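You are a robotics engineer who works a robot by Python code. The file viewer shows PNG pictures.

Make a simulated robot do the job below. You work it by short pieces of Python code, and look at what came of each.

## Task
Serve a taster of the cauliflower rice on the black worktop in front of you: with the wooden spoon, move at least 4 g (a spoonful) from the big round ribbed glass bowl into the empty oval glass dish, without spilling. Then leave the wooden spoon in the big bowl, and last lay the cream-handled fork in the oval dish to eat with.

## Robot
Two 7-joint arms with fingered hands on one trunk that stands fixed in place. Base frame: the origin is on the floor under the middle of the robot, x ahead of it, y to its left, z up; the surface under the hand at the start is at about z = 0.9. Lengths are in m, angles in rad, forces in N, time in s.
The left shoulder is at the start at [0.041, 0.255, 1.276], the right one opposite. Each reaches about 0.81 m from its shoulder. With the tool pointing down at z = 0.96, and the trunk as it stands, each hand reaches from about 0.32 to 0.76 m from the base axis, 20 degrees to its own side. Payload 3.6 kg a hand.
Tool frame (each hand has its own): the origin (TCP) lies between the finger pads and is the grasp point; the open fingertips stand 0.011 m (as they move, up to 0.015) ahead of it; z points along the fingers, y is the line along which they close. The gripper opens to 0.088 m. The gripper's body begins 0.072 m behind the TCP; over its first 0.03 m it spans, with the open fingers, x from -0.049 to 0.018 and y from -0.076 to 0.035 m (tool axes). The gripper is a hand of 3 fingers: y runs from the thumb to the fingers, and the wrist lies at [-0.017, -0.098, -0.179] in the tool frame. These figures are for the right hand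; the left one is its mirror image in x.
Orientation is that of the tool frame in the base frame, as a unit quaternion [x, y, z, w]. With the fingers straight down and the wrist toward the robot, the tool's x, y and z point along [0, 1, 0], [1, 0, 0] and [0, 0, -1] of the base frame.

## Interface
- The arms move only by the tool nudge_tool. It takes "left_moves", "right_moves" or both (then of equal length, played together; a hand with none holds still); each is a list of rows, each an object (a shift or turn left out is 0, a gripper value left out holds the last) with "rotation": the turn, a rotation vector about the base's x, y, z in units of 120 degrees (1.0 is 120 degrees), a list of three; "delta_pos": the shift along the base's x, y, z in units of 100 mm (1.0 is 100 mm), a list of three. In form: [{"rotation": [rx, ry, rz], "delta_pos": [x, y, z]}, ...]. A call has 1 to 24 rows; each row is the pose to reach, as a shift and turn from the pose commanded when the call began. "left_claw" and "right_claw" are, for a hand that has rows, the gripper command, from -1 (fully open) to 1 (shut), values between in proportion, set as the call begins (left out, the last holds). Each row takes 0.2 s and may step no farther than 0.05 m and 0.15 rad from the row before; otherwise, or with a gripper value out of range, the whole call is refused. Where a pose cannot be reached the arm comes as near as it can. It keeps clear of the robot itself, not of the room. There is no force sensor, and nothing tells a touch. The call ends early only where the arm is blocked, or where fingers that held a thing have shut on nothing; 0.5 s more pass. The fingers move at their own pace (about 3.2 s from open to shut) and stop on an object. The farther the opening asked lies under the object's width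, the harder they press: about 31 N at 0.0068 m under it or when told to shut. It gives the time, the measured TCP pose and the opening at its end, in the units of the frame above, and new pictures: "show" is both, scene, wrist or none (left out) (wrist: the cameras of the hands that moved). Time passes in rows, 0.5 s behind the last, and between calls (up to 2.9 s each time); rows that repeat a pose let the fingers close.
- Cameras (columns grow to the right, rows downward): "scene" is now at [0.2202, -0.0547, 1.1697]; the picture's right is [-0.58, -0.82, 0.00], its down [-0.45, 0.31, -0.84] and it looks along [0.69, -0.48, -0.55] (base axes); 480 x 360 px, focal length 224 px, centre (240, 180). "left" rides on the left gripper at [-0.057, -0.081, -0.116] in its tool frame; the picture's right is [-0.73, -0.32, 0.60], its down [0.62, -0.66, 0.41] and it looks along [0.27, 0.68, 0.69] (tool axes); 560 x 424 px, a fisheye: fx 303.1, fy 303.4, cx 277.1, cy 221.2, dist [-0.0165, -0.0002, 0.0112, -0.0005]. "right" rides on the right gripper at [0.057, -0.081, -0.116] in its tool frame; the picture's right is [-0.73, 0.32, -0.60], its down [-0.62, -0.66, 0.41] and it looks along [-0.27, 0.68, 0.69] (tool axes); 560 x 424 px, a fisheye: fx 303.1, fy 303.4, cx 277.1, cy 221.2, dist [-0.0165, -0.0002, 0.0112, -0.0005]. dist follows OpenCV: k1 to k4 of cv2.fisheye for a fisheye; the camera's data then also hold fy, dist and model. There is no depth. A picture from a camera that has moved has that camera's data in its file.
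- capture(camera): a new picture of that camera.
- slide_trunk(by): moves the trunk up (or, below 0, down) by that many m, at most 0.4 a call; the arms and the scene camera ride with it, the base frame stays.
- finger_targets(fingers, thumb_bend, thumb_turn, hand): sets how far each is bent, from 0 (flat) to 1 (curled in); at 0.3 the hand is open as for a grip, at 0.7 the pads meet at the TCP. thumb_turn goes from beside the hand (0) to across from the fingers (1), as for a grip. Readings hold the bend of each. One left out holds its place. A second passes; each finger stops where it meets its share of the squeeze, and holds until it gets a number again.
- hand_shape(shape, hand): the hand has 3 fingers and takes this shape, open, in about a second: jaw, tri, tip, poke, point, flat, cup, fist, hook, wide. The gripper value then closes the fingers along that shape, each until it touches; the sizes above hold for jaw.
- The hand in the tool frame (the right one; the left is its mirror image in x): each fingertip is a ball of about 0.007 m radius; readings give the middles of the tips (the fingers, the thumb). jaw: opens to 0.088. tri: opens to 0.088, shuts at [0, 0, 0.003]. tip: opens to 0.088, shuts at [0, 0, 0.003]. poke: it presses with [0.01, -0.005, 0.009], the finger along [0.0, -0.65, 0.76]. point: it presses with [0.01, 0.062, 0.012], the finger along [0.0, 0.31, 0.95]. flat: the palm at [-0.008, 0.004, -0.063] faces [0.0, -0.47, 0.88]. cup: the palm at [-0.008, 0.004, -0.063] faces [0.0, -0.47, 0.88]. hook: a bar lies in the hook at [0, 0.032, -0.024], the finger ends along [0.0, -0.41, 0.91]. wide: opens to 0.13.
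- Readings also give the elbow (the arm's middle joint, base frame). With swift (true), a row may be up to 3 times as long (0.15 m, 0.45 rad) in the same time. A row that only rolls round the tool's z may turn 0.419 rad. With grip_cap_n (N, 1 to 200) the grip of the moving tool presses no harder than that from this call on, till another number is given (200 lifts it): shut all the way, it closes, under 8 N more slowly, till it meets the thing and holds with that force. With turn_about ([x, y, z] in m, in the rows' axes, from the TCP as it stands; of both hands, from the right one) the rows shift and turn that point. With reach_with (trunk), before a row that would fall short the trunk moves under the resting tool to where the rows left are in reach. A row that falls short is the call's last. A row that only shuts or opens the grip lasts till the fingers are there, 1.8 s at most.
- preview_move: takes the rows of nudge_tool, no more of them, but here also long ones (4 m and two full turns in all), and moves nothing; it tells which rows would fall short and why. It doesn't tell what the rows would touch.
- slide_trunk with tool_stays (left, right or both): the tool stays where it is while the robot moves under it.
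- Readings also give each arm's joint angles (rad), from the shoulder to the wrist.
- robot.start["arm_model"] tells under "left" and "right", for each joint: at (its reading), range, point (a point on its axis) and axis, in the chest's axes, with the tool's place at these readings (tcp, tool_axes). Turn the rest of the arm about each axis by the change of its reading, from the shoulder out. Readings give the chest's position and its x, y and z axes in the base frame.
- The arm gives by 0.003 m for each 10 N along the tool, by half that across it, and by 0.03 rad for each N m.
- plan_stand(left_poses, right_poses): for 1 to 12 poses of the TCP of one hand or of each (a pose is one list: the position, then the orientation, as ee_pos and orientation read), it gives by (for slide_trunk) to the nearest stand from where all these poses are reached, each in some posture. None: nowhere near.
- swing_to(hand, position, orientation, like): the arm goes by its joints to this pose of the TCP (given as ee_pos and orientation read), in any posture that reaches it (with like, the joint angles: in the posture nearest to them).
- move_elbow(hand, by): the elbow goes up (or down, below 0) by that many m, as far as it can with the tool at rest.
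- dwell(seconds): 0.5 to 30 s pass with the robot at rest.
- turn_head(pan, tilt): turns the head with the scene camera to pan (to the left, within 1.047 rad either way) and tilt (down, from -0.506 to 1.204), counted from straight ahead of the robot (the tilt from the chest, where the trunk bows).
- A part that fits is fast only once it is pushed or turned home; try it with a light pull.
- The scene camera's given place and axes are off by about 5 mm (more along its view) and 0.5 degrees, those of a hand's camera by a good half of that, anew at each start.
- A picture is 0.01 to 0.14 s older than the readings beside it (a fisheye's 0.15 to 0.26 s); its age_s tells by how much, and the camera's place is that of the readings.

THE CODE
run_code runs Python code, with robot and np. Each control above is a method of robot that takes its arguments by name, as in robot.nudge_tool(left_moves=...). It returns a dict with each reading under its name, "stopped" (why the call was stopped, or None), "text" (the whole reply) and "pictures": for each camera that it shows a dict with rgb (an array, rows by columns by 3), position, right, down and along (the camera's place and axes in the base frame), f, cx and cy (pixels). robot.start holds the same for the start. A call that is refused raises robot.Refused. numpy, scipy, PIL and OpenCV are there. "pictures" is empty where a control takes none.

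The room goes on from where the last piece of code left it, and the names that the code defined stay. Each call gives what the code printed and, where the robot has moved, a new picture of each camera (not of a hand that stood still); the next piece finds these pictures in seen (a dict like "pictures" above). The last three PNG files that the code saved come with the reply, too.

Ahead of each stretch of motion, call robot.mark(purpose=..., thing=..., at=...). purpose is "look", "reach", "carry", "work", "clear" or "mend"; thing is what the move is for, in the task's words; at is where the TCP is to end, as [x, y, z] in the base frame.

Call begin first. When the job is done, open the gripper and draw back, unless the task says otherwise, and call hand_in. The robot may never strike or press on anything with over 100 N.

Request:
begin()

```text
The code runs in /workdir/runs/start0.
time: 0.0
left_ee_pos: [0.4492, -0.0218, 1.2838]
left_orientation: [0.707, 0.707, 0.0, -0.001]
left_width: 0.0877
left_shape: jaw
left_bend: [0.3, 0.3, 0.97]
left_fingertips: [[-0.0101, 0.0515, 0.0034], [0.0099, 0.0513, 0.0031], [-0.0002, -0.0513, 0.0007]]
left_joint angles: [1.747, 0.077, -1.082, 1.689, 1.047, -2.014, 1.36]
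left_elbow: [0.3509, 0.2506, 1.3269]
right_ee_pos: [0.3175, -0.4456, 1.2974]
right_orientation: [0.707, 0.707, 0.0, -0.001]
right_width: 0.0881
right_shape: jaw
right_bend: [0.3, 0.3, 0.97]
right_fingertips: [[0.0096, 0.0512, 0.0034], [-0.0101, 0.0512, 0.0028], [0.0001, -0.0508, 0.0012]]
right_joint angles: [0.246, 1.421, 0.749, 2.149, 1.614, -1.885, 0.497]
right_elbow: [0.0682, -0.5647, 1.2531]
trunk travel left (down, up): [-0.418, 0.339]
chest position: [0.0237, -0.0021, 1.2755]
chest axes: [[0.9984, 0.0003, -0.0565], [-0.0002, 1.0, 0.0014], [0.0565, -0.0014, 0.9984]]
head pan, tilt: [-0.614, 0.574]
at 0 s; pictures: scene, right, left
```

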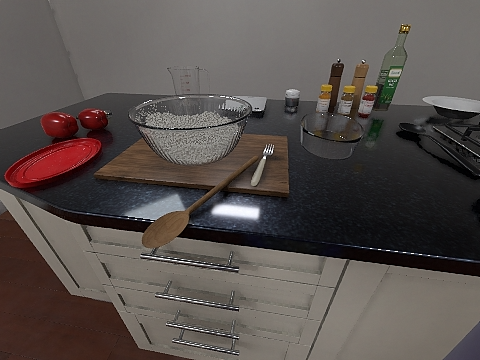

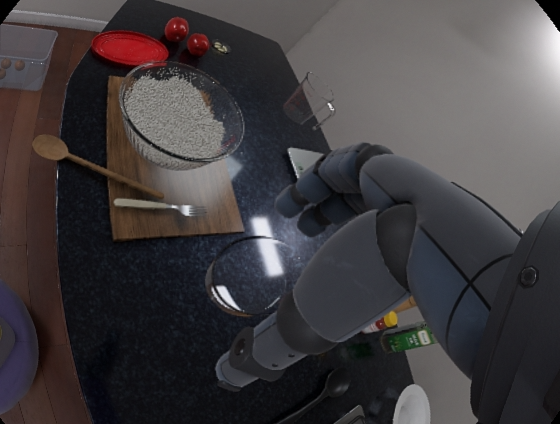

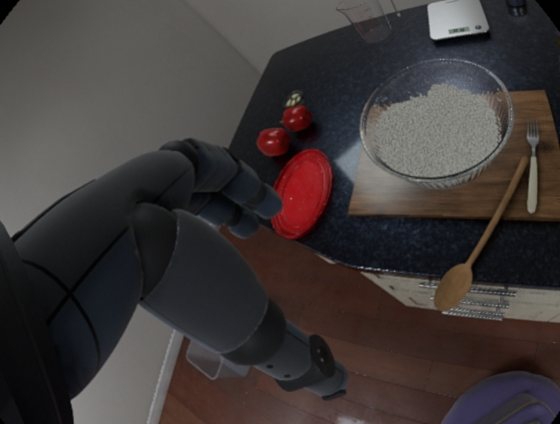

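```python
import numpy as np, cv2, json
from PIL import Image
s=robot.start
print(s.keys())
for k,v in s['pictures'].items():
    print(k,{a:b for a,b in v.items() if a!='rgb'})
print(json.dumps(s['arm_model'],default=lambda o: np.asarray(o).tolist()))
P0=s['pictures']
def up(p,name,box=None,sc=3):
    im=Image.fromarray(np.asarray(p['rgb']).astype(np.uint8))
    if box: im=im.crop(box)
    im=im.resize((int(im.width*sc),int(im.height*sc)),Image.LANCZOS); im.save(name)
up(P0['scene'],'a.png',sc=3);up(P0['right'],'b.png',(0,0,360,360),sc=3);up(P0['left'],'c.png',(260,0,560,340),sc=3)
```

```text
dict_keys(['stopped', 'text', 'time', 'left_ee_pos', 'left_orientation', 'left_width', 'left_shape', 'left_bend', 'left_fingertips', 'left_joint angles', 'left_elbow', 'right_ee_pos', 'right_orientation', 'right_width', 'right_shape', 'right_bend', 'right_fingertips', 'right_joint angles', 'right_elbow', 'trunk travel left (down, up)', 'chest position', 'chest axes', 'head pan, tilt', 'pictures', 'arm_model'])
scene {'position': array([ 0.2202, -0.0547,  1.1697]), 'right': array([-5.759e-01, -8.175e-01,  2.000e-04]), 'down': array([-0.4457,  0.3137, -0.8384]), 'along': array([ 0.6854, -0.4829, -0.5451]), 'f': 224.5, 'cx': 240.0, 'cy': 180.0, 'age_s': 0.02}
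right {'position': array([ 0.2371, -0.3892,  1.4129]), 'right': array([ 0.3191, -0.7357,  0.5974]), 'down': array([-0.6643, -0.6232, -0.4127]), 'along': array([ 0.6759, -0.2651, -0.6875]), 'f': 303.1, 'cx': 277.1, 'cy': 221.2, 'fy': 303.4, 'dist': array([-0.0165, -0.0002,  0.0112, -0.0005]), 'model': 'fisheye', 'age_s': 0.178}
left {'position': array([ 0.3683, -0.0784,  1.4001]), 'right': array([-0.3175, -0.7349, -0.5992]), 'down': array([-0.6673,  0.6221, -0.4094]), 'along': array([ 0.6736,  0.2699, -0.6879]), 'f': 303.1, 'cx': 277.1, 'cy': 221.2, 'fy': 303.4, 'dist': array([-0.0165, -0.0002,  0.0112, -0.0005]), 'model': 'fisheye', 'age_s': 0.19}
{"left": {"at": [1.74742, 0.07662, -1.08263, 1.6893, 1.04685, -2.01428, 1.36048], "range": [[-1.15192, 2.96706], [-0.40143, 2.56563], [-2.56563, 2.56563], [0.03491, 2.51327], [-2.86234, 2.86234], [-2.00713, 2.00713], [-3.00197, 3.00197]], "point": [[0.0169, 0.1884, 0.0004], [0.0169, 0.2564, 0.0004], [0.1087, 0.2636, 0.017], [0.3225, 0.2547, 0.0696], [0.3386, 0.1725, 0.1178], [0.3126, -0.0004, 0.2061], [0.3482, -0.0004, 0.1641]], "axis": [[-0.0001, -1.0, 0.0014], [-0.1781, 0.0014, 0.984], [-0.9811, -0.0767, -0.1774], [0.1926, -0.4689, -0.862], [0.1329, 0.8828, -0.4505], [-0.7454, -0.2105, -0.6325], [-0.647, 0.0004, 0.7625]], "slides": [false, false, false, false, false, false, false], "tcp": [0.4206, -0.0172, 0.0331], "tool_axes": [[-0.0011, 1.0, -0.0015], [0.9983, 0.0012, 0.0579], [0.0579, -0.0014, -0.9983]]}, "right": {"at": [0.24627, 1.42122, 0.7484, 2.14798, 1.61478, -1.88583, 0.49794], "range": [[-1.15192, 2.96706], [-0.40143, 2.56563], [-2.56563, 2.56563], [0.03491, 2.51327], [-2.86234, 2.86234], [-2.00713, 2.00713], [-3.00197, 3.00197]], "point": [[0.0169, -0.1848, 0.001], [0.0168, -0.2528, 0.0011], [0.0203, -0.3454, -0.0123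], [0.0441, -0.5643, -0.0193], [0.0939, -0.5481, 0.062], [0.1794, -0.4588, 0.2139], [0.215, -0.4589, 0.172]], "axis": [[-0.0001, -1.0, 0.0014], [-0.9692, -0.0003, -0.2462], [0.0366, -0.989, -0.143], [-0.8379, -0.1083, 0.5349], [0.4364, 0.4557, 0.7758], [0.3643, -0.8779, 0.3108], [0.6471, -0.0014, -0.7624]], "slides": [false, false, false, false, false, false, false], "tcp": [0.2874, -0.4424, 0.0409], "tool_axes": [[-0.0001, 1.0, -0.0019], [0.9983, 0.0002, 0.0579], [0.0579, -0.0019, -0.9983]]}}
at 0 s; pictures: a.png, b.png, c.png
```

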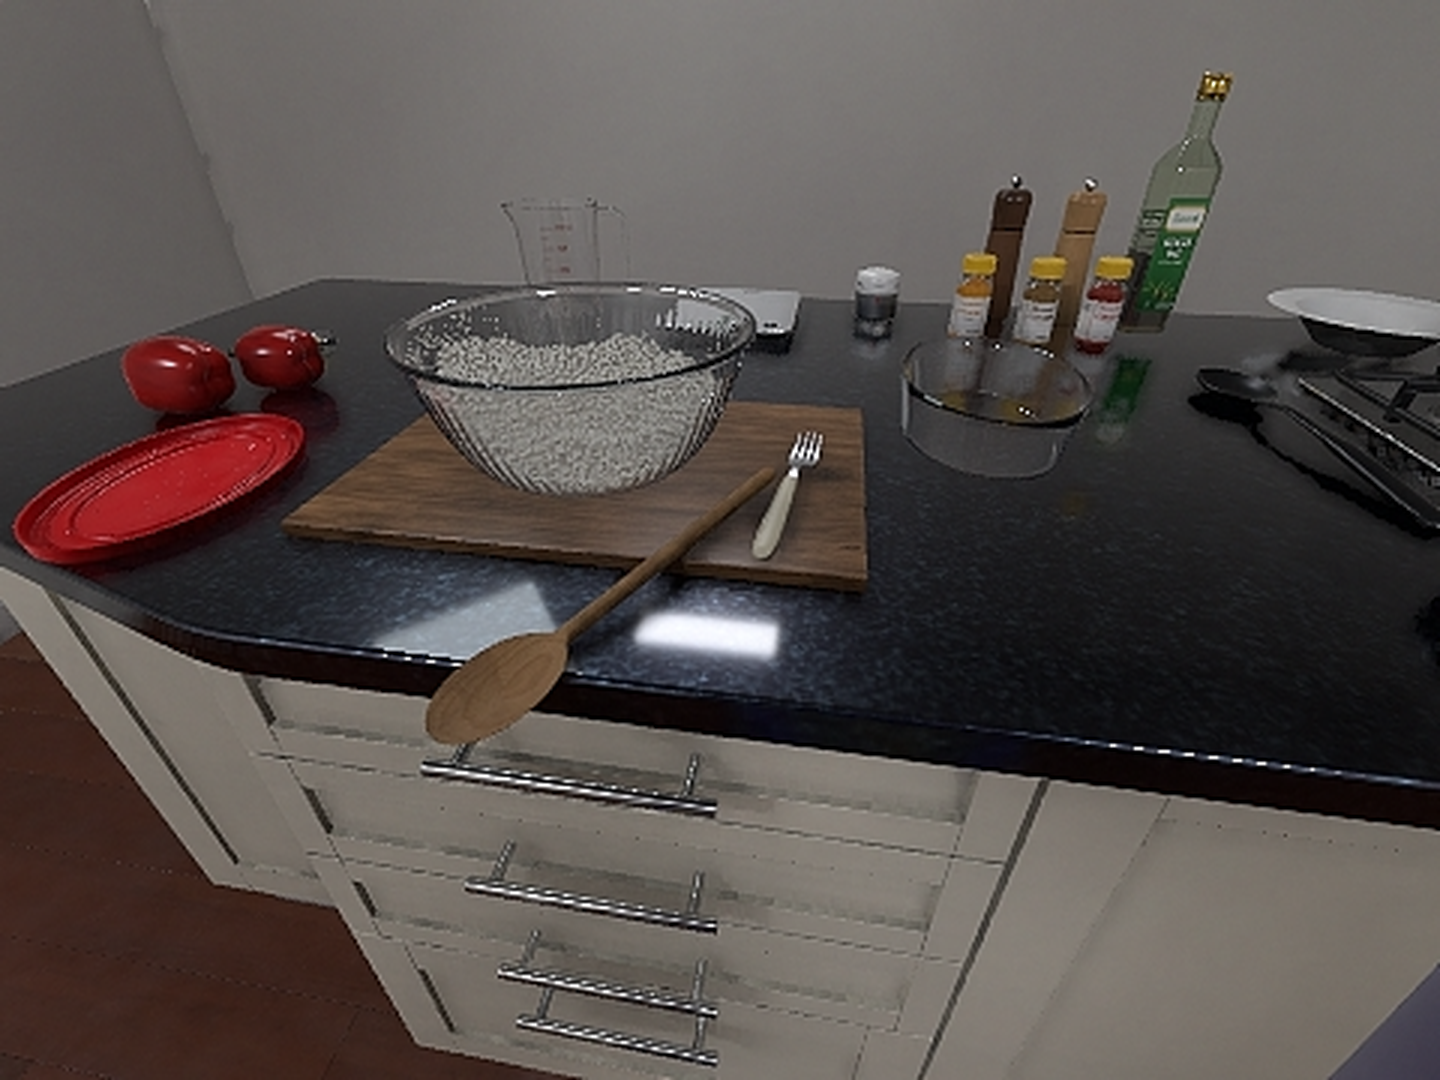

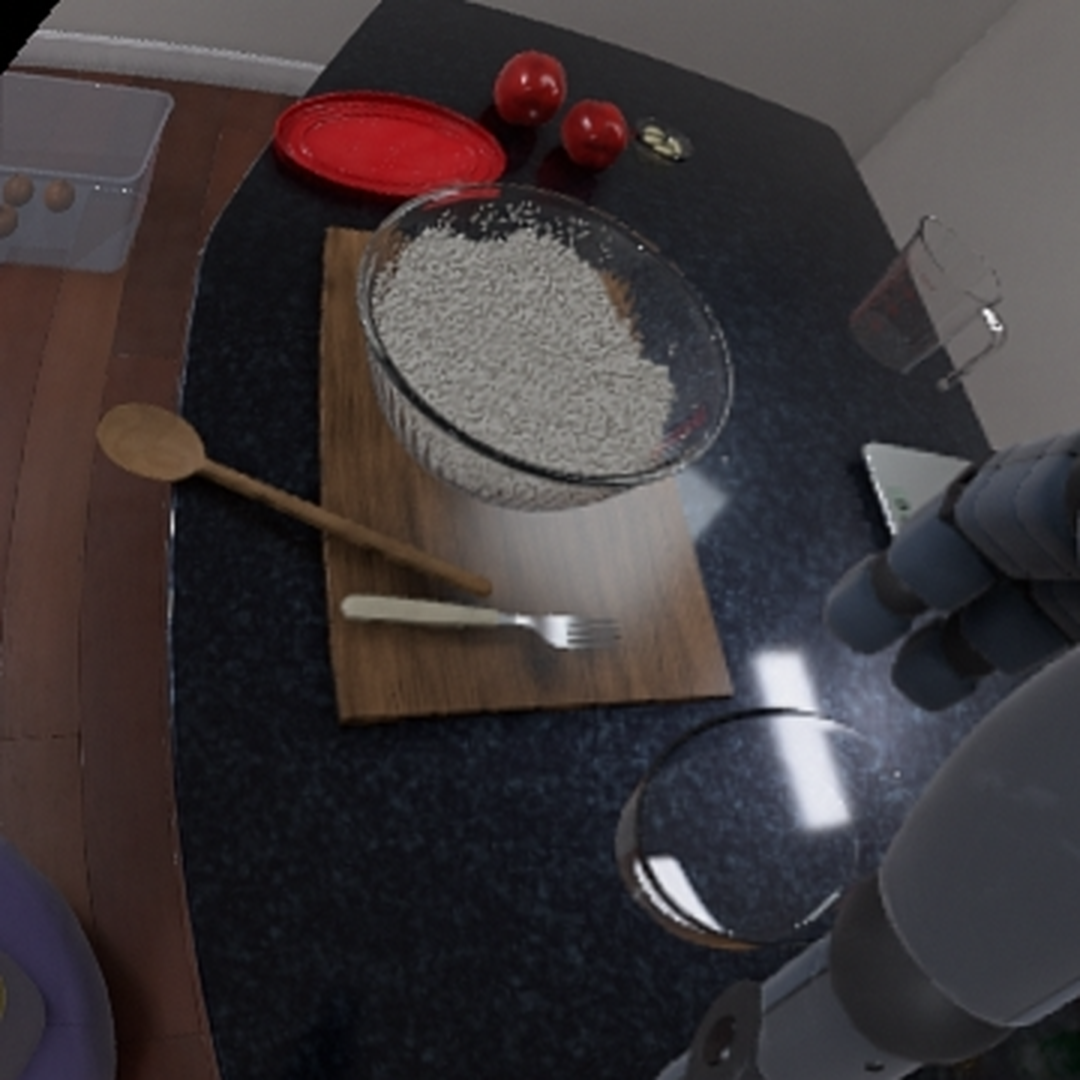

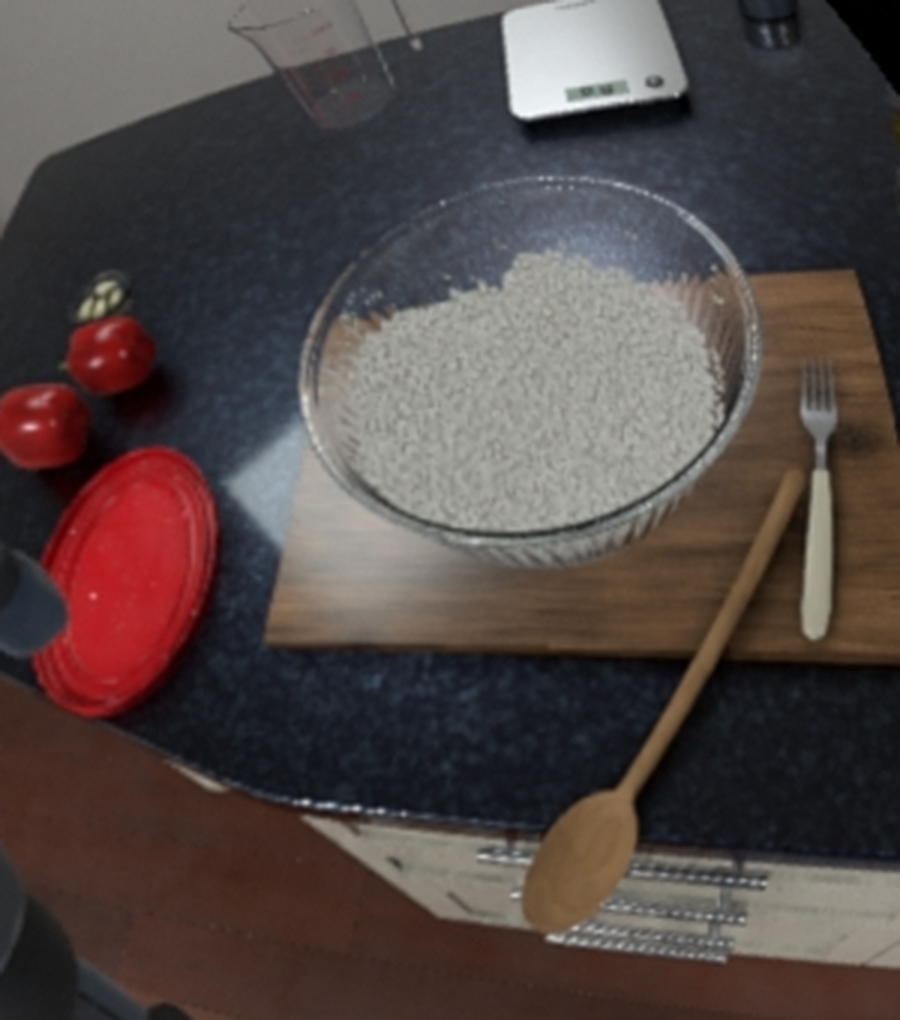

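```python
from scipy.spatial.transform import Rotation as Rot, Slerp
from scipy.optimize import least_squares
np.set_printoptions(precision=4,suppress=True,linewidth=160)
def camR(p): return np.stack([p['right'],p['down'],p['along']],1).astype(float)
def ray(p,u,v):
    x=(u-p['cx'])/p['f']; y=(v-p['cy'])/p.get('fy',p['f'])
    if p.get('model')=='fisheye':
        td=np.hypot(x,y); k=p['dist']; t=td
        for _ in range(20):
            t=td/(1+k[0]*t**2+k[1]*t**4+k[2]*t**6+k[3]*t**8)
        d=np.array([x/td*np.sin(t),y/td*np.sin(t),np.cos(t)]) if td>1e-9 else np.array([0,0,1.])
    else: d=np.array([x,y,1.])
    d=camR(p)@d
    return np.array(p['position'],float),d/np.linalg.norm(d)
def proj(p,X):
    X=np.atleast_2d(X); c=(X-p['position'])@camR(p)
    if p.get('model')=='fisheye':
        r=np.hypot(c[:,0],c[:,1]); t=np.arctan2(r,c[:,2]); k=p['dist']
        td=t*(1+k[0]*t**2+k[1]*t**4+k[2]*t**6+k[3]*t**8)
        x=c[:,0]/np.maximum(r,1e-9)*td; y=c[:,1]/np.maximum(r,1e-9)*td
    else:
        x=c[:,0]/c[:,2]; y=c[:,1]/c[:,2]
    return np.stack([x*p['f']+p['cx'],y*p.get('fy',p['f'])+p['cy']],1)
def tri(obs):
    A=np.zeros((3,3));b=np.zeros(3)
    for p,u,v in obs:
        o,d=ray(p,u,v);M=np.eye(3)-np.outer(d,d);A+=M;b+=M@o
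    X=np.linalg.solve(A,b)
    return X,[np.round(proj(p,X)[0]-[u,v],1) for p,u,v in obs]
def onz(p,u,v,z):
    o,d=ray(p,u,v); return o+d*(z-o[2])/d[2]
S=lambda u,v:(P0['scene'],u/3,v/3); Rr=lambda u,v:(P0['right'],u/3,v/3); L=lambda u,v:(P0['left'],260+u/3,v/3)
pts={'handle end':[S(770,472),Rr(490,589),L(795,472)],
'neck':[S(563,636),Rr(203,466),L(625,795)],
'tip':[S(434,738),Rr(98,430),L(543,930)],
'fork end':[S(761,557),Rr(343,607),L(814,638)],
'fork neck':[S(793,475),Rr(502,618),L(822,470)],
'fork tip':[S(810,433),Rr(620,632),L(818,362)],
'board NL':[S(283,523),Rr(327,228),L(265,640)],
'board FR':[S(862,408),Rr(733,694),L(853,270)],
'board NR':[S(867,579),Rr(339,720)],
}
for k,o in pts.items(): print(k,*tri(o))
def ortho(p,z,xr,yr,res=0.0005):
    xs=np.arange(xr[1],xr[0],-res); ys=np.arange(yr[1],yr[0],-res)
    X,Y=np.meshgrid(xs,ys,indexing='ij')
    uv=proj(p,np.stack([X.ravel(),Y.ravel(),np.full(X.size,z)],1))-0.5
    im=cv2.remap(np.asarray(p['rgb']).astype(np.uint8),uv[:,0].reshape(X.shape).astype(np.float32),uv[:,1].reshape(X.shape).astype(np.float32),cv2.INTER_CUBIC)
    im=(255*(im/255.)**0.7).astype(np.uint8)
    for x in np.arange(np.ceil(xr[0]*20)/20,xr[1],0.05):
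        r=int((xr[1]-x)/res); cv2.line(im,(0,r),(12,r),(0,255,0),1); cv2.putText(im,'%.2f'%x,(14,r+4),0,0.4,(0,255,0))
        for y in np.arange(np.ceil(yr[0]*20)/20,yr[1],0.05):
            cv2.drawMarker(im,(int((yr[1]-y)/res),r),(0,255,0),0,6)
    for y in np.arange(np.ceil(yr[0]*20)/20,yr[1],0.05):
        c=int((yr[1]-y)/res); cv2.putText(im,'%.2f'%y,(c-18,12),0,0.4,(0,255,0))
    return im
for n,k in zip('abc',['scene','right','left']):
    Image.fromarray(ortho(P0[k],0.92,(0.2,0.85),(-0.75,0.05),0.0007)).save(n+'.png')
```

```text
handle end [ 0.5617 -0.3453  0.939 ] [array([1.7, 0.2]), array([-0.2, -0.7]), array([-1.4,  0. ])]
neck [ 0.4997 -0.1475  0.9215] [array([0.9, 0.9]), array([-1. , -0.6]), array([-0.3, -1.6])]
tip [ 0.471  -0.0709  0.9156] [array([2.7, 1.9]), array([-0.7, -1.9]), array([-0.3, -1.5])]
fork end [ 0.491  -0.2823  0.9264] [array([2.1, 0.5]), array([-0.8, -0.7]), array([-1.6, -1. ])]
fork neck [ 0.5536 -0.362   0.9344] [array([2. , 0.5]), array([-0.6, -0.8]), array([-1.6, -0.7])]
fork tip [ 0.606  -0.4274  0.9323] [array([2.3, 0.5]), array([-0.7, -1. ]), array([-1.9, -0.8])]
board NL [ 0.7288 -0.0349  0.9199] [array([-0.4,  0.5]), array([-0.2, -0.3]), array([ 0.5, -0.7])]
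board FR [ 0.6355 -0.5197  0.9239] [array([1.8, 0.4]), array([ 0.2, -1.4]), array([-1.2,  0.3])]
board NR [ 0.4404 -0.325   0.92  ] [array([1.6, 1.2]), array([ 0.6, -2. ])]
at 0 s; pictures: a.png, b.png, c.png
```

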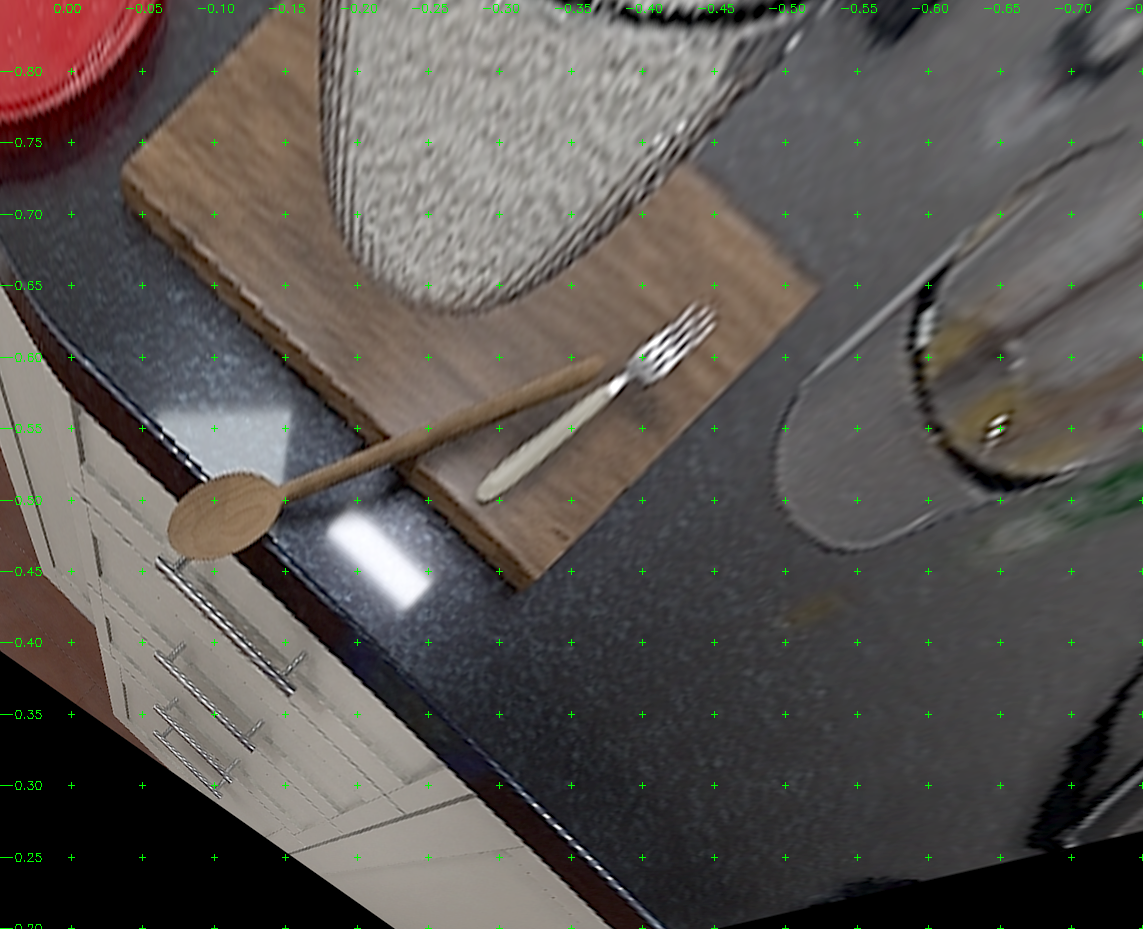

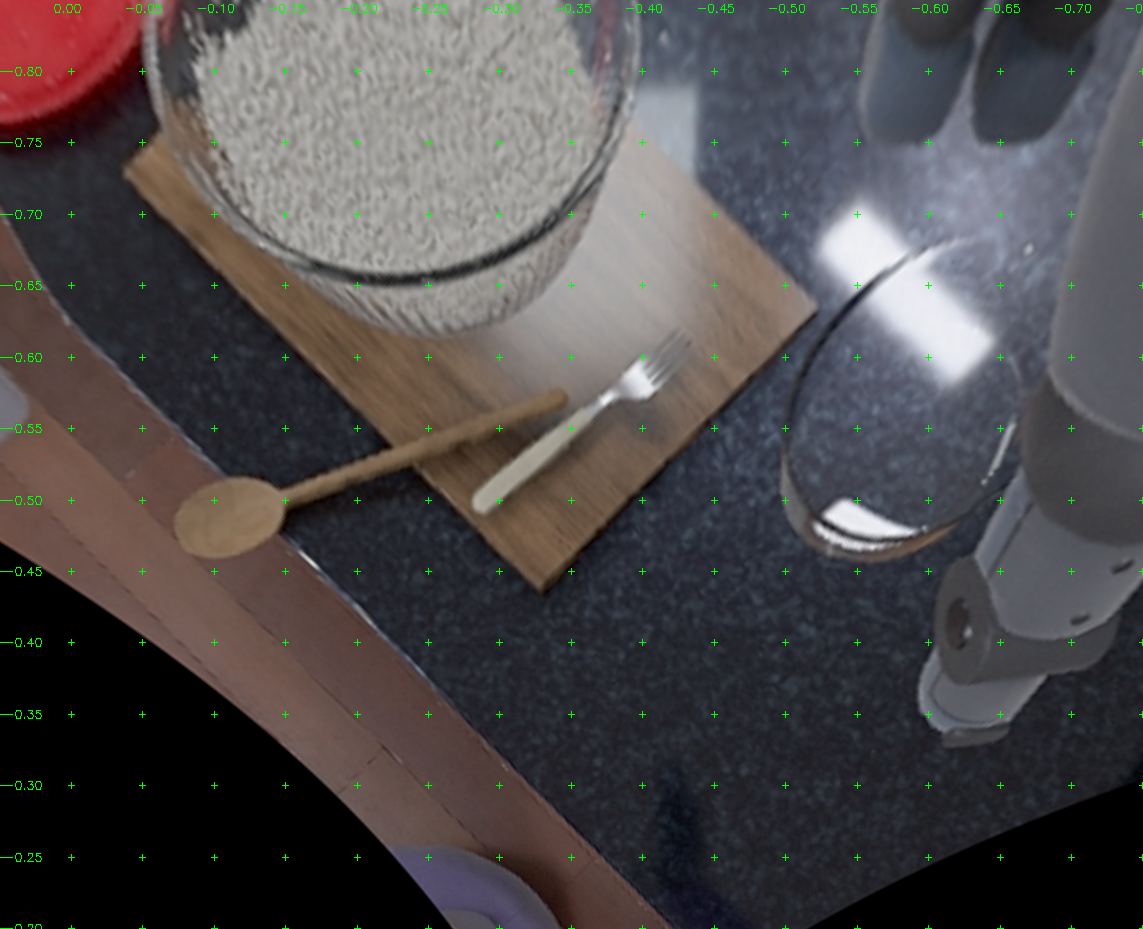

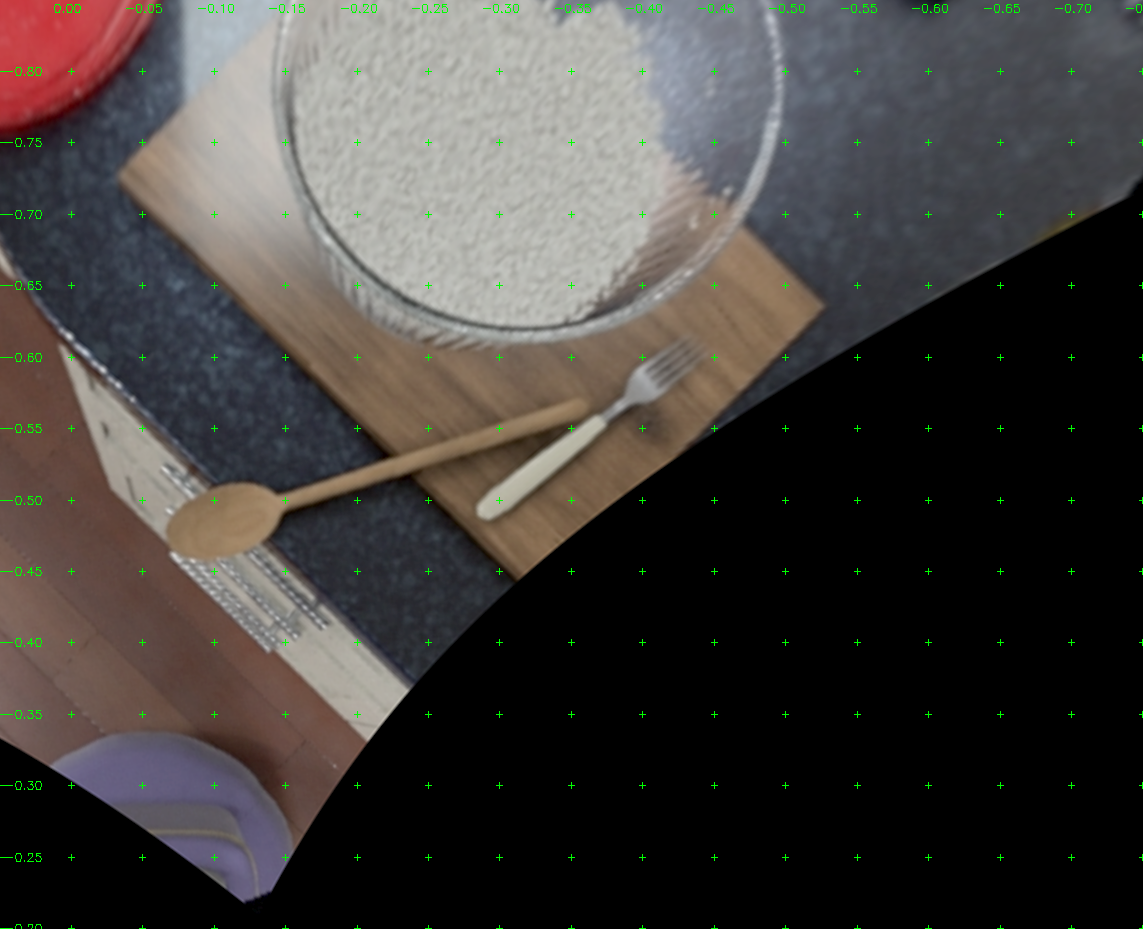

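```python
r=robot.capture(camera='scene'); print(r.keys(), r.get('time'))
def cap(c,n=4):
    ims=[]
    for i in range(n):
        r=robot.capture(camera=c); p=r['pictures'][c]; ims.append(np.asarray(p['rgb']).astype(float))
    p=dict(p); p['rgb']=np.mean(ims,0); return p
rim=[S(386,342),S(420,373),S(500,386),S(600,382),S(700,365),S(755,325),S(720,298),S(650,287),S(560,287),S(460,298),S(410,318),
Rr(361,290),Rr(385,368),Rr(450,437),Rr(540,475),Rr(620,481),Rr(700,447),Rr(730,375),Rr(700,295),Rr(620,222),Rr(500,186),Rr(410,203),
L(305,385),L(335,470),L(420,528),L(520,542),L(620,522),L(715,447),L(757,340),L(715,240),L(640,192),L(560,180),L(440,205),L(345,280)]
def f(x):
    return [np.linalg.norm(onz(p,u,v,x[2])[:2]-x[:2])-x[3] if p is not P0['scene'] else 0.3*(np.linalg.norm(onz(p,u,v,x[2])[:2]-x[:2])-x[3]) for p,u,v in rim]
o=least_squares(f,[0.7,-0.26,1.02,0.13]); print(o.x,np.round(o.fun,3))
bowl=o.x
A={k:cap(k,6) for k in ['scene','right','left']}
def upg(p,name,box=None,sc=3,g=0.7,pts=None):
    a=(255*(np.clip(np.asarray(p['rgb']),0,255)/255.)**g).astype(np.uint8)
    im=Image.fromarray(a)
    if box is None: box=(0,0,im.width,im.height)
    im=im.crop(box)
    im=np.array(im.resize((int(im.width*sc),int(im.height*sc)),Image.BICUBIC))
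    if pts is not None:
        for q in proj(p,pts):
            if np.all(np.abs(q)<5000): cv2.circle(im,(int((q[0]-box[0])*sc),int((q[1]-box[1])*sc)),2,(0,255,0),-1)
    if name: Image.fromarray(im).save(name)
    return im
upg(A['scene'],'a.png',(120,80,380,260),5)
upg(A['right'],'b.png',(190,220,320,330),8)
```

```text
dict_keys(['stopped', 'text', 'taken', 'pictures']) None
[ 0.6911 -0.2619  1.0323  0.1336] [ 0.     0.    -0.    -0.002 -0.001 -0.002 -0.002 -0.003 -0.003  0.002  0.    -0.001  0.001  0.003  0.001 -0.002 -0.004 -0.001  0.002  0.002 -0.002 -0.001
 -0.001 -0.001  0.     0.001  0.002 -0.001  0.     0.     0.001  0.001  0.002 -0.   ]
at 0 s; pictures: a.png, b.png
```

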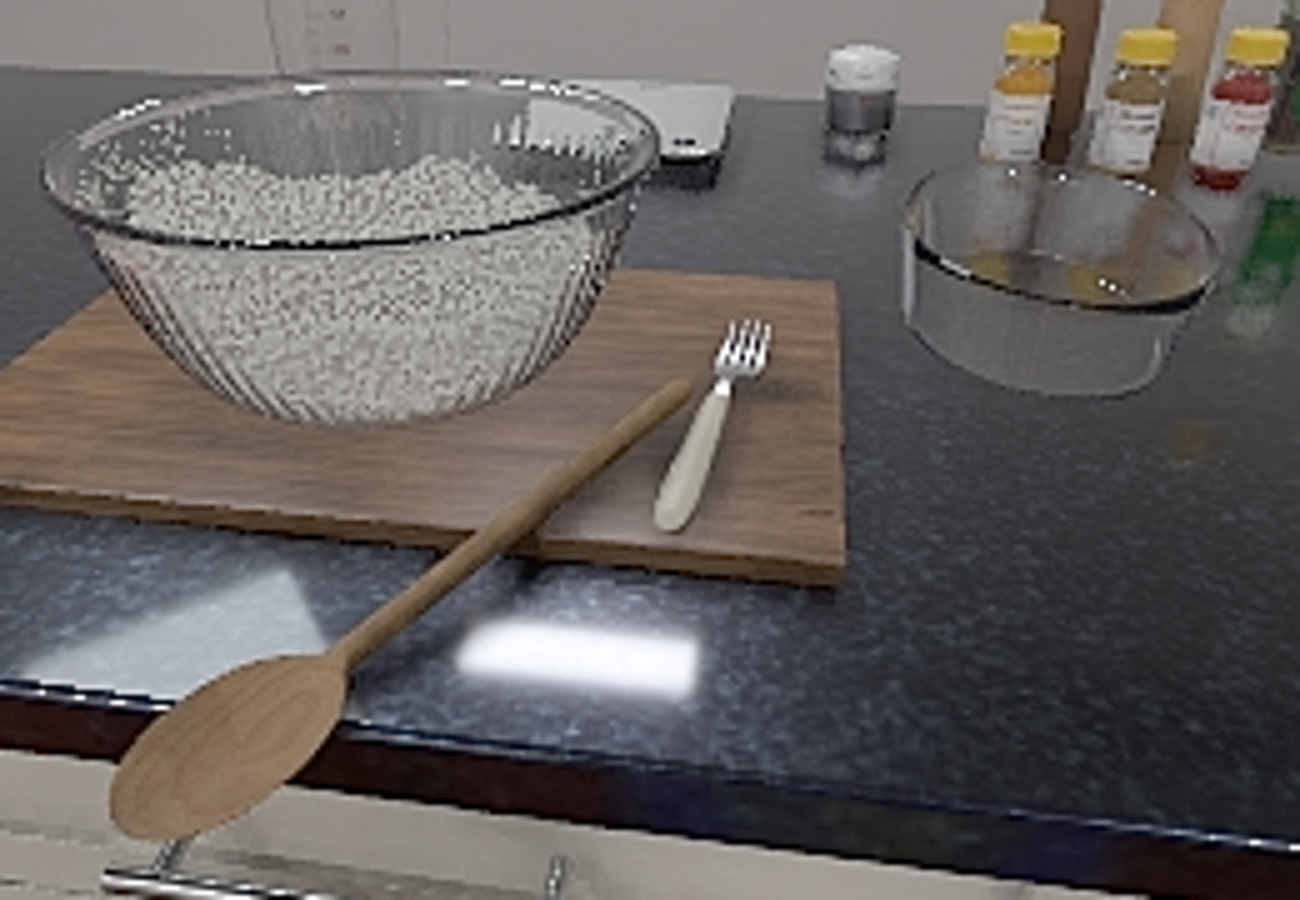

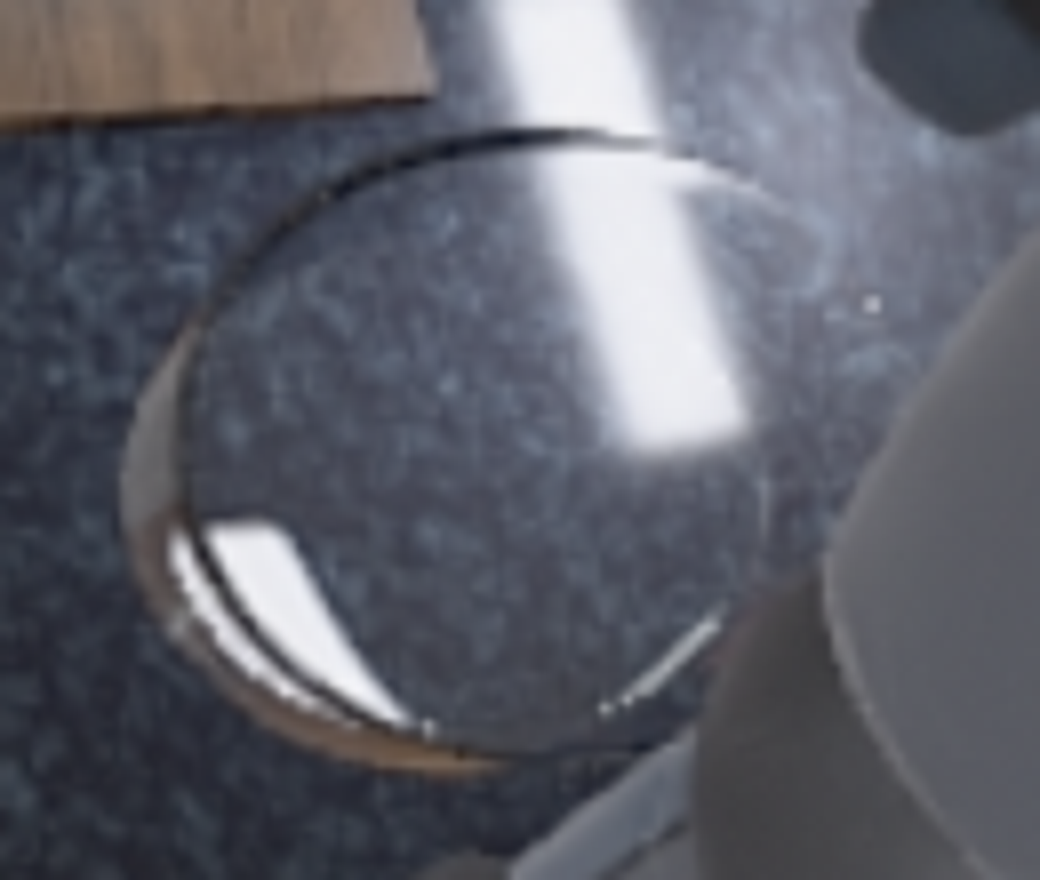

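```python
S5=lambda u,v:(A['scene'],120+u/5,80+v/5); R8=lambda u,v:(A['right'],190+u/8,220+v/8)
drim=[S5(907,225),S5(935,260),S5(1000,288),S5(1080,305),S5(1160,308),S5(1210,285),S5(1218,255),S5(1185,210),S5(1120,178),S5(1020,163),S5(950,166),S5(920,190),
R8(180,450),R8(200,330),R8(290,220),R8(400,160),R8(540,137),R8(660,147),R8(770,195),R8(872,303),R8(205,560),R8(300,675),R8(430,740),R8(540,755),R8(640,745)]
def f(x):
    out=[]
    for p,u,v in drim:
        d=onz(p,u+(1.8 if p is A['scene'] else 0),v,x[2])[:2]-x[:2]; c,s_=np.cos(x[5]),np.sin(x[5])
        a=d@[c,s_];b=d@[-s_,c]
        out.append((np.hypot(a/x[3],b/x[4])-1)*0.08*(0.5 if p is A['scene'] else 1))
    return out
o=least_squares(f,[0.55,-0.58,0.97,0.1,0.07,-0.7]); print(o.x,np.round(o.fun,3)); dish=o.x
# plane sweep for the rice
def orthoraw(p,z,xr,yr,res):
    xs=np.arange(xr[1],xr[0],-res); ys=np.arange(yr[1],yr[0],-res)
    X,Y=np.meshgrid(xs,ys,indexing='ij')
    uv=proj(p,np.stack([X.ravel(),Y.ravel(),np.full(X.size,z)],1))-0.5
    return cv2.remap(np.asarray(p['rgb']).astype(np.float32),uv[:,0].reshape(X.shape).astype(np.float32),uv[:,1].reshape(X.shape).astype(np.float32),cv2.INTER_CUBIC)
rows=[]
for z in [0.97,0.985,1.0]:
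    rows.append(np.hstack([ortho(A[k],z,(0.53,0.85),(-0.42,-0.1),0.0008) for k in ['scene','right','left']]))
Image.fromarray(np.vstack(rows)).save('a.png')
```

```text
[ 0.5436 -0.5814  0.9712  0.1099  0.0751 -0.7707] [ 0.002  0.003  0.001 -0.001  0.    -0.001 -0.002 -0.     0.002  0.001  0.003 -0.    -0.001 -0.    -0.001 -0.001 -0.001  0.     0.    -0.002  0.     0.001
  0.001  0.    -0.001]
at 0 s; pictures: a.png
```

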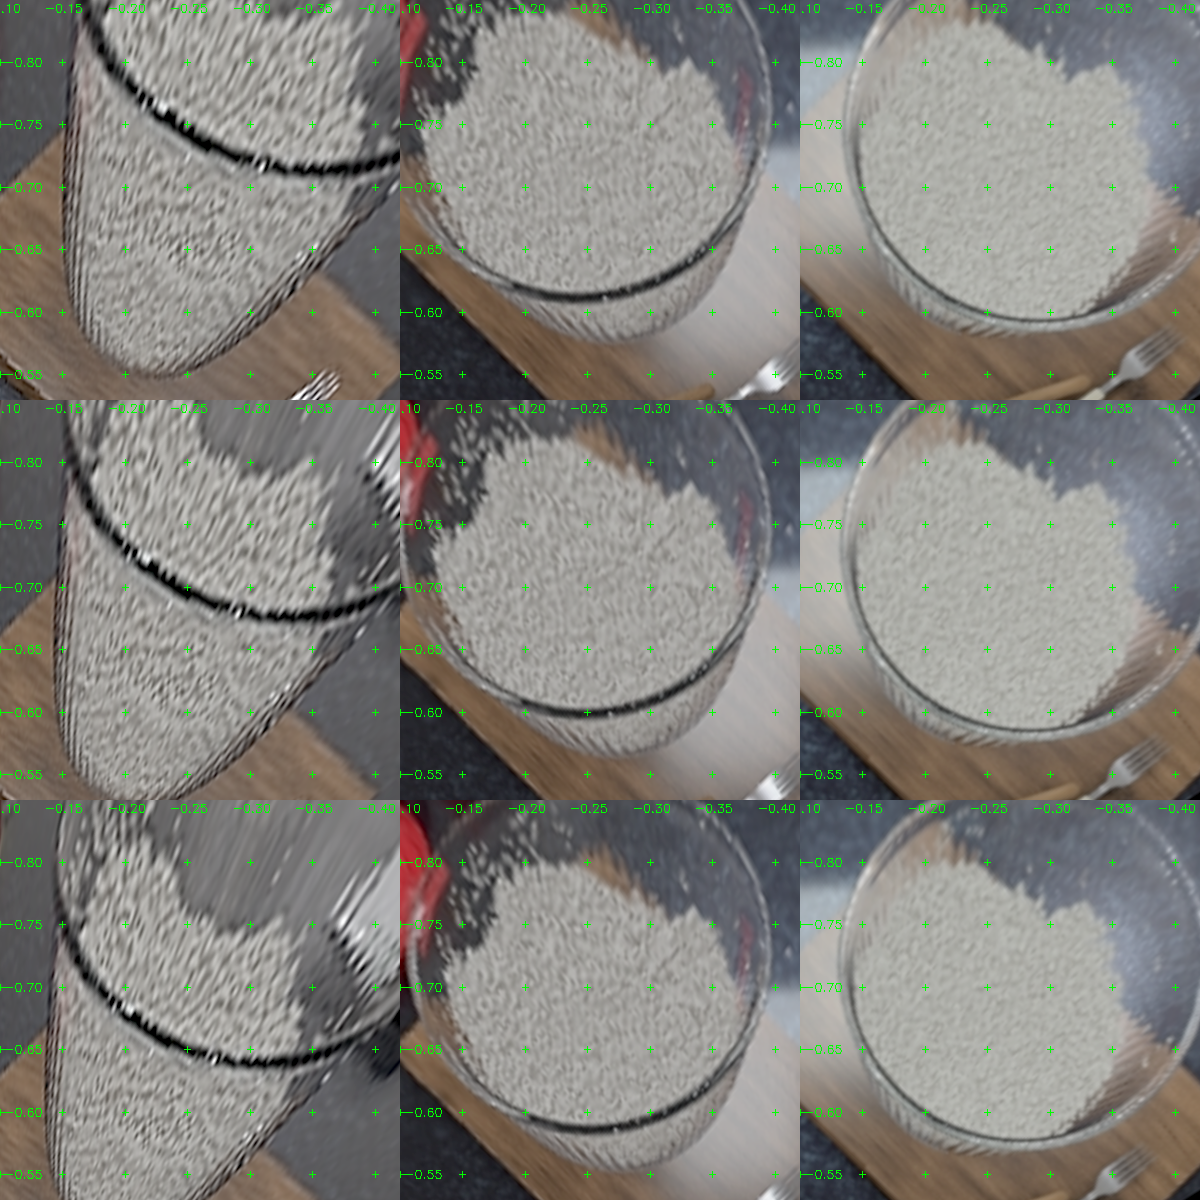

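```python
from scipy.ndimage import gaussian_filter as gf
def sweep(pa,pb,xr,yr,zs,res=0.001,win=10,shift=(0,0)):
    pb=dict(pb); pb['cx']+=shift[0]; pb['cy']+=shift[1]
    C=[]
    for z in zs:
        a=orthoraw(pa,z,xr,yr,res).mean(2); b=orthoraw(pb,z,xr,yr,res).mean(2)
        a=gf(a,0.8)-gf(a,4); b=gf(b,0.8)-gf(b,4)
        a/=np.sqrt(gf(a*a,4))+0.5; b/=np.sqrt(gf(b*b,4))+0.5
        C.append(gf(a*b,win)/np.sqrt(gf(a*a,win)*gf(b*b,win)))
    return np.array(C)
zs=np.arange(0.95,1.03,0.0015)
best=[]
for sy in np.arange(-2.5,2.6,0.5):
    C=sweep(A['right'],A['left'],(0.6,0.8),(-0.36,-0.16),zs,shift=(0,sy)); best.append((C.max(0).mean(),sy))
print(best)
sy=max(best)[1]
C=sweep(A['right'],A['left'],(0.58,0.82),(-0.38,-0.14),zs,shift=(0,sy))
print(np.round(zs[C.argmax(0)][10::20,10::20],3)); print(np.round(C.max(0)[10::20,10::20],2))
t=np.linspace(0,2*np.pi,90)
def circ(c,r,z): return np.stack([c[0]+r*np.cos(t),c[1]+r*np.sin(t),0*t+z],1)
prof=[(0.1336,1.032),(0.12,1.01),(0.111,0.985),(0.097,0.955),(0.075,0.93),(0.055,0.92)]
pp=np.vstack([circ(bowl,r,z) for r,z in prof])
upg(A['scene'],'a.png',(120,80,270,180),8,pts=pp)
upg(A['right'],'b.png',(100,50,260,190),7,pts=pp)
```

```text
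[(np.float32(0.2327816), np.float64(-2.5)), (np.float32(0.24013874), np.float64(-2.0)), (np.float32(0.2501676), np.float64(-1.5)), (np.float32(0.26542163), np.float64(-1.0)), (np.float32(0.27314377), np.float64(-0.5)), (np.float32(0.26961875), np.float64(0.0)), (np.float32(0.2579242), np.float64(0.5)), (np.float32(0.2448848), np.float64(1.0)), (np.float32(0.23361517), np.float64(1.5)), (np.float32(0.2261261), np.float64(2.0)), (np.float32(0.22175567), np.float64(2.5))]
[[0.98  0.98  1.029 1.029 0.995 1.02  0.978 0.956 1.029 1.029 1.029 1.028]
 [0.951 1.029 1.029 1.002 0.996 0.995 0.983 0.981 0.978 0.981 1.029 0.99 ]
 [0.972 0.972 0.966 0.966 0.987 0.995 0.998 1.004 0.981 0.983 0.992 0.99 ]
 [1.022 0.953 0.981 0.981 0.987 1.013 0.98  1.019 0.993 0.992 0.987 1.011]
 [1.023 0.969 0.954 0.983 0.965 0.998 1.016 1.005 0.993 1.023 1.013 0.98 ]
 [0.998 0.998 0.957 0.986 1.026 0.998 0.999 0.959 0.971 1.02  0.98  0.969]
 [1.008 0.972 1.004 1.013 0.995 0.993 0.983 1.005 1.022 1.005 0.963 0.983]
 [1.005 1.002 0.966 1.013 0.992 0.983 1.028 1.017 1.017 0.983 0.983 0.995]
 [0.962 0.996 1.011 1.011 0.992 0.992 0.951 0.987 0.984 0.983 0.954 0.954]
 [1.014 1.014 1.002 0.99  0.99  0.986 1.002 1.02  1.022 1.001 0.953 1.02 ]
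 [0.951 1.017 1.013 0.99  1.007 1.029 1.013 1.02  1.023 0.978 1.02  1.007]
 [1.002 0.954 0.975 1.002 1.007 0.95  0.951 0.978 1.019 1.02  1.02  0.989]]
[[0.31 0.35 0.58 0.55 0.46 0.48 0.51 0.51 0.48 0.47 0.29 0.31]
 [0.25 0.53 0.42 0.37 0.34 0.38 0.56 0.52 0.48 0.33 0.36 0.24]
 [0.28 0.23 0.18 0.39 0.23 0.24 0.29 0.36 0.25 0.33 0.57 0.46]
 [0.37 0.32 0.36 0.3  0.25 0.21 0.19 0.22 0.18 0.28 0.33 0.2 ]
 [0.34 0.23 0.25 0.19 0.31 0.26 0.27 0.24 0.25 0.28 0.22 0.24]
 [0.34 0.18 0.35 0.23 0.21 0.24 0.22 0.22 0.29 0.18 0.19 0.29]
 [0.34 0.22 0.18 0.24 0.2  0.2  0.28 0.3  0.24 0.27 0.24 0.39]
 [0.36 0.21 0.24 0.23 0.25 0.21 0.2  0.19 0.25 0.31 0.25 0.22]
 [0.39 0.21 0.2  0.2  0.3  0.19 0.2  0.19 0.16 0.27 0.16 0.25]
 [0.42 0.26 0.17 0.26 0.18 0.21 0.18 0.2  0.2  0.23 0.22 0.31]
 [0.37 0.46 0.35 0.48 0.25 0.16 0.21 0.26 0.19 0.2  0.25 0.19]
 [0.43 0.52 0.41 0.49 0.19 0.14 0.24 0.24 0.47 0.55 0.54 0.55]]
at 0 s; pictures: a.png, b.png
```

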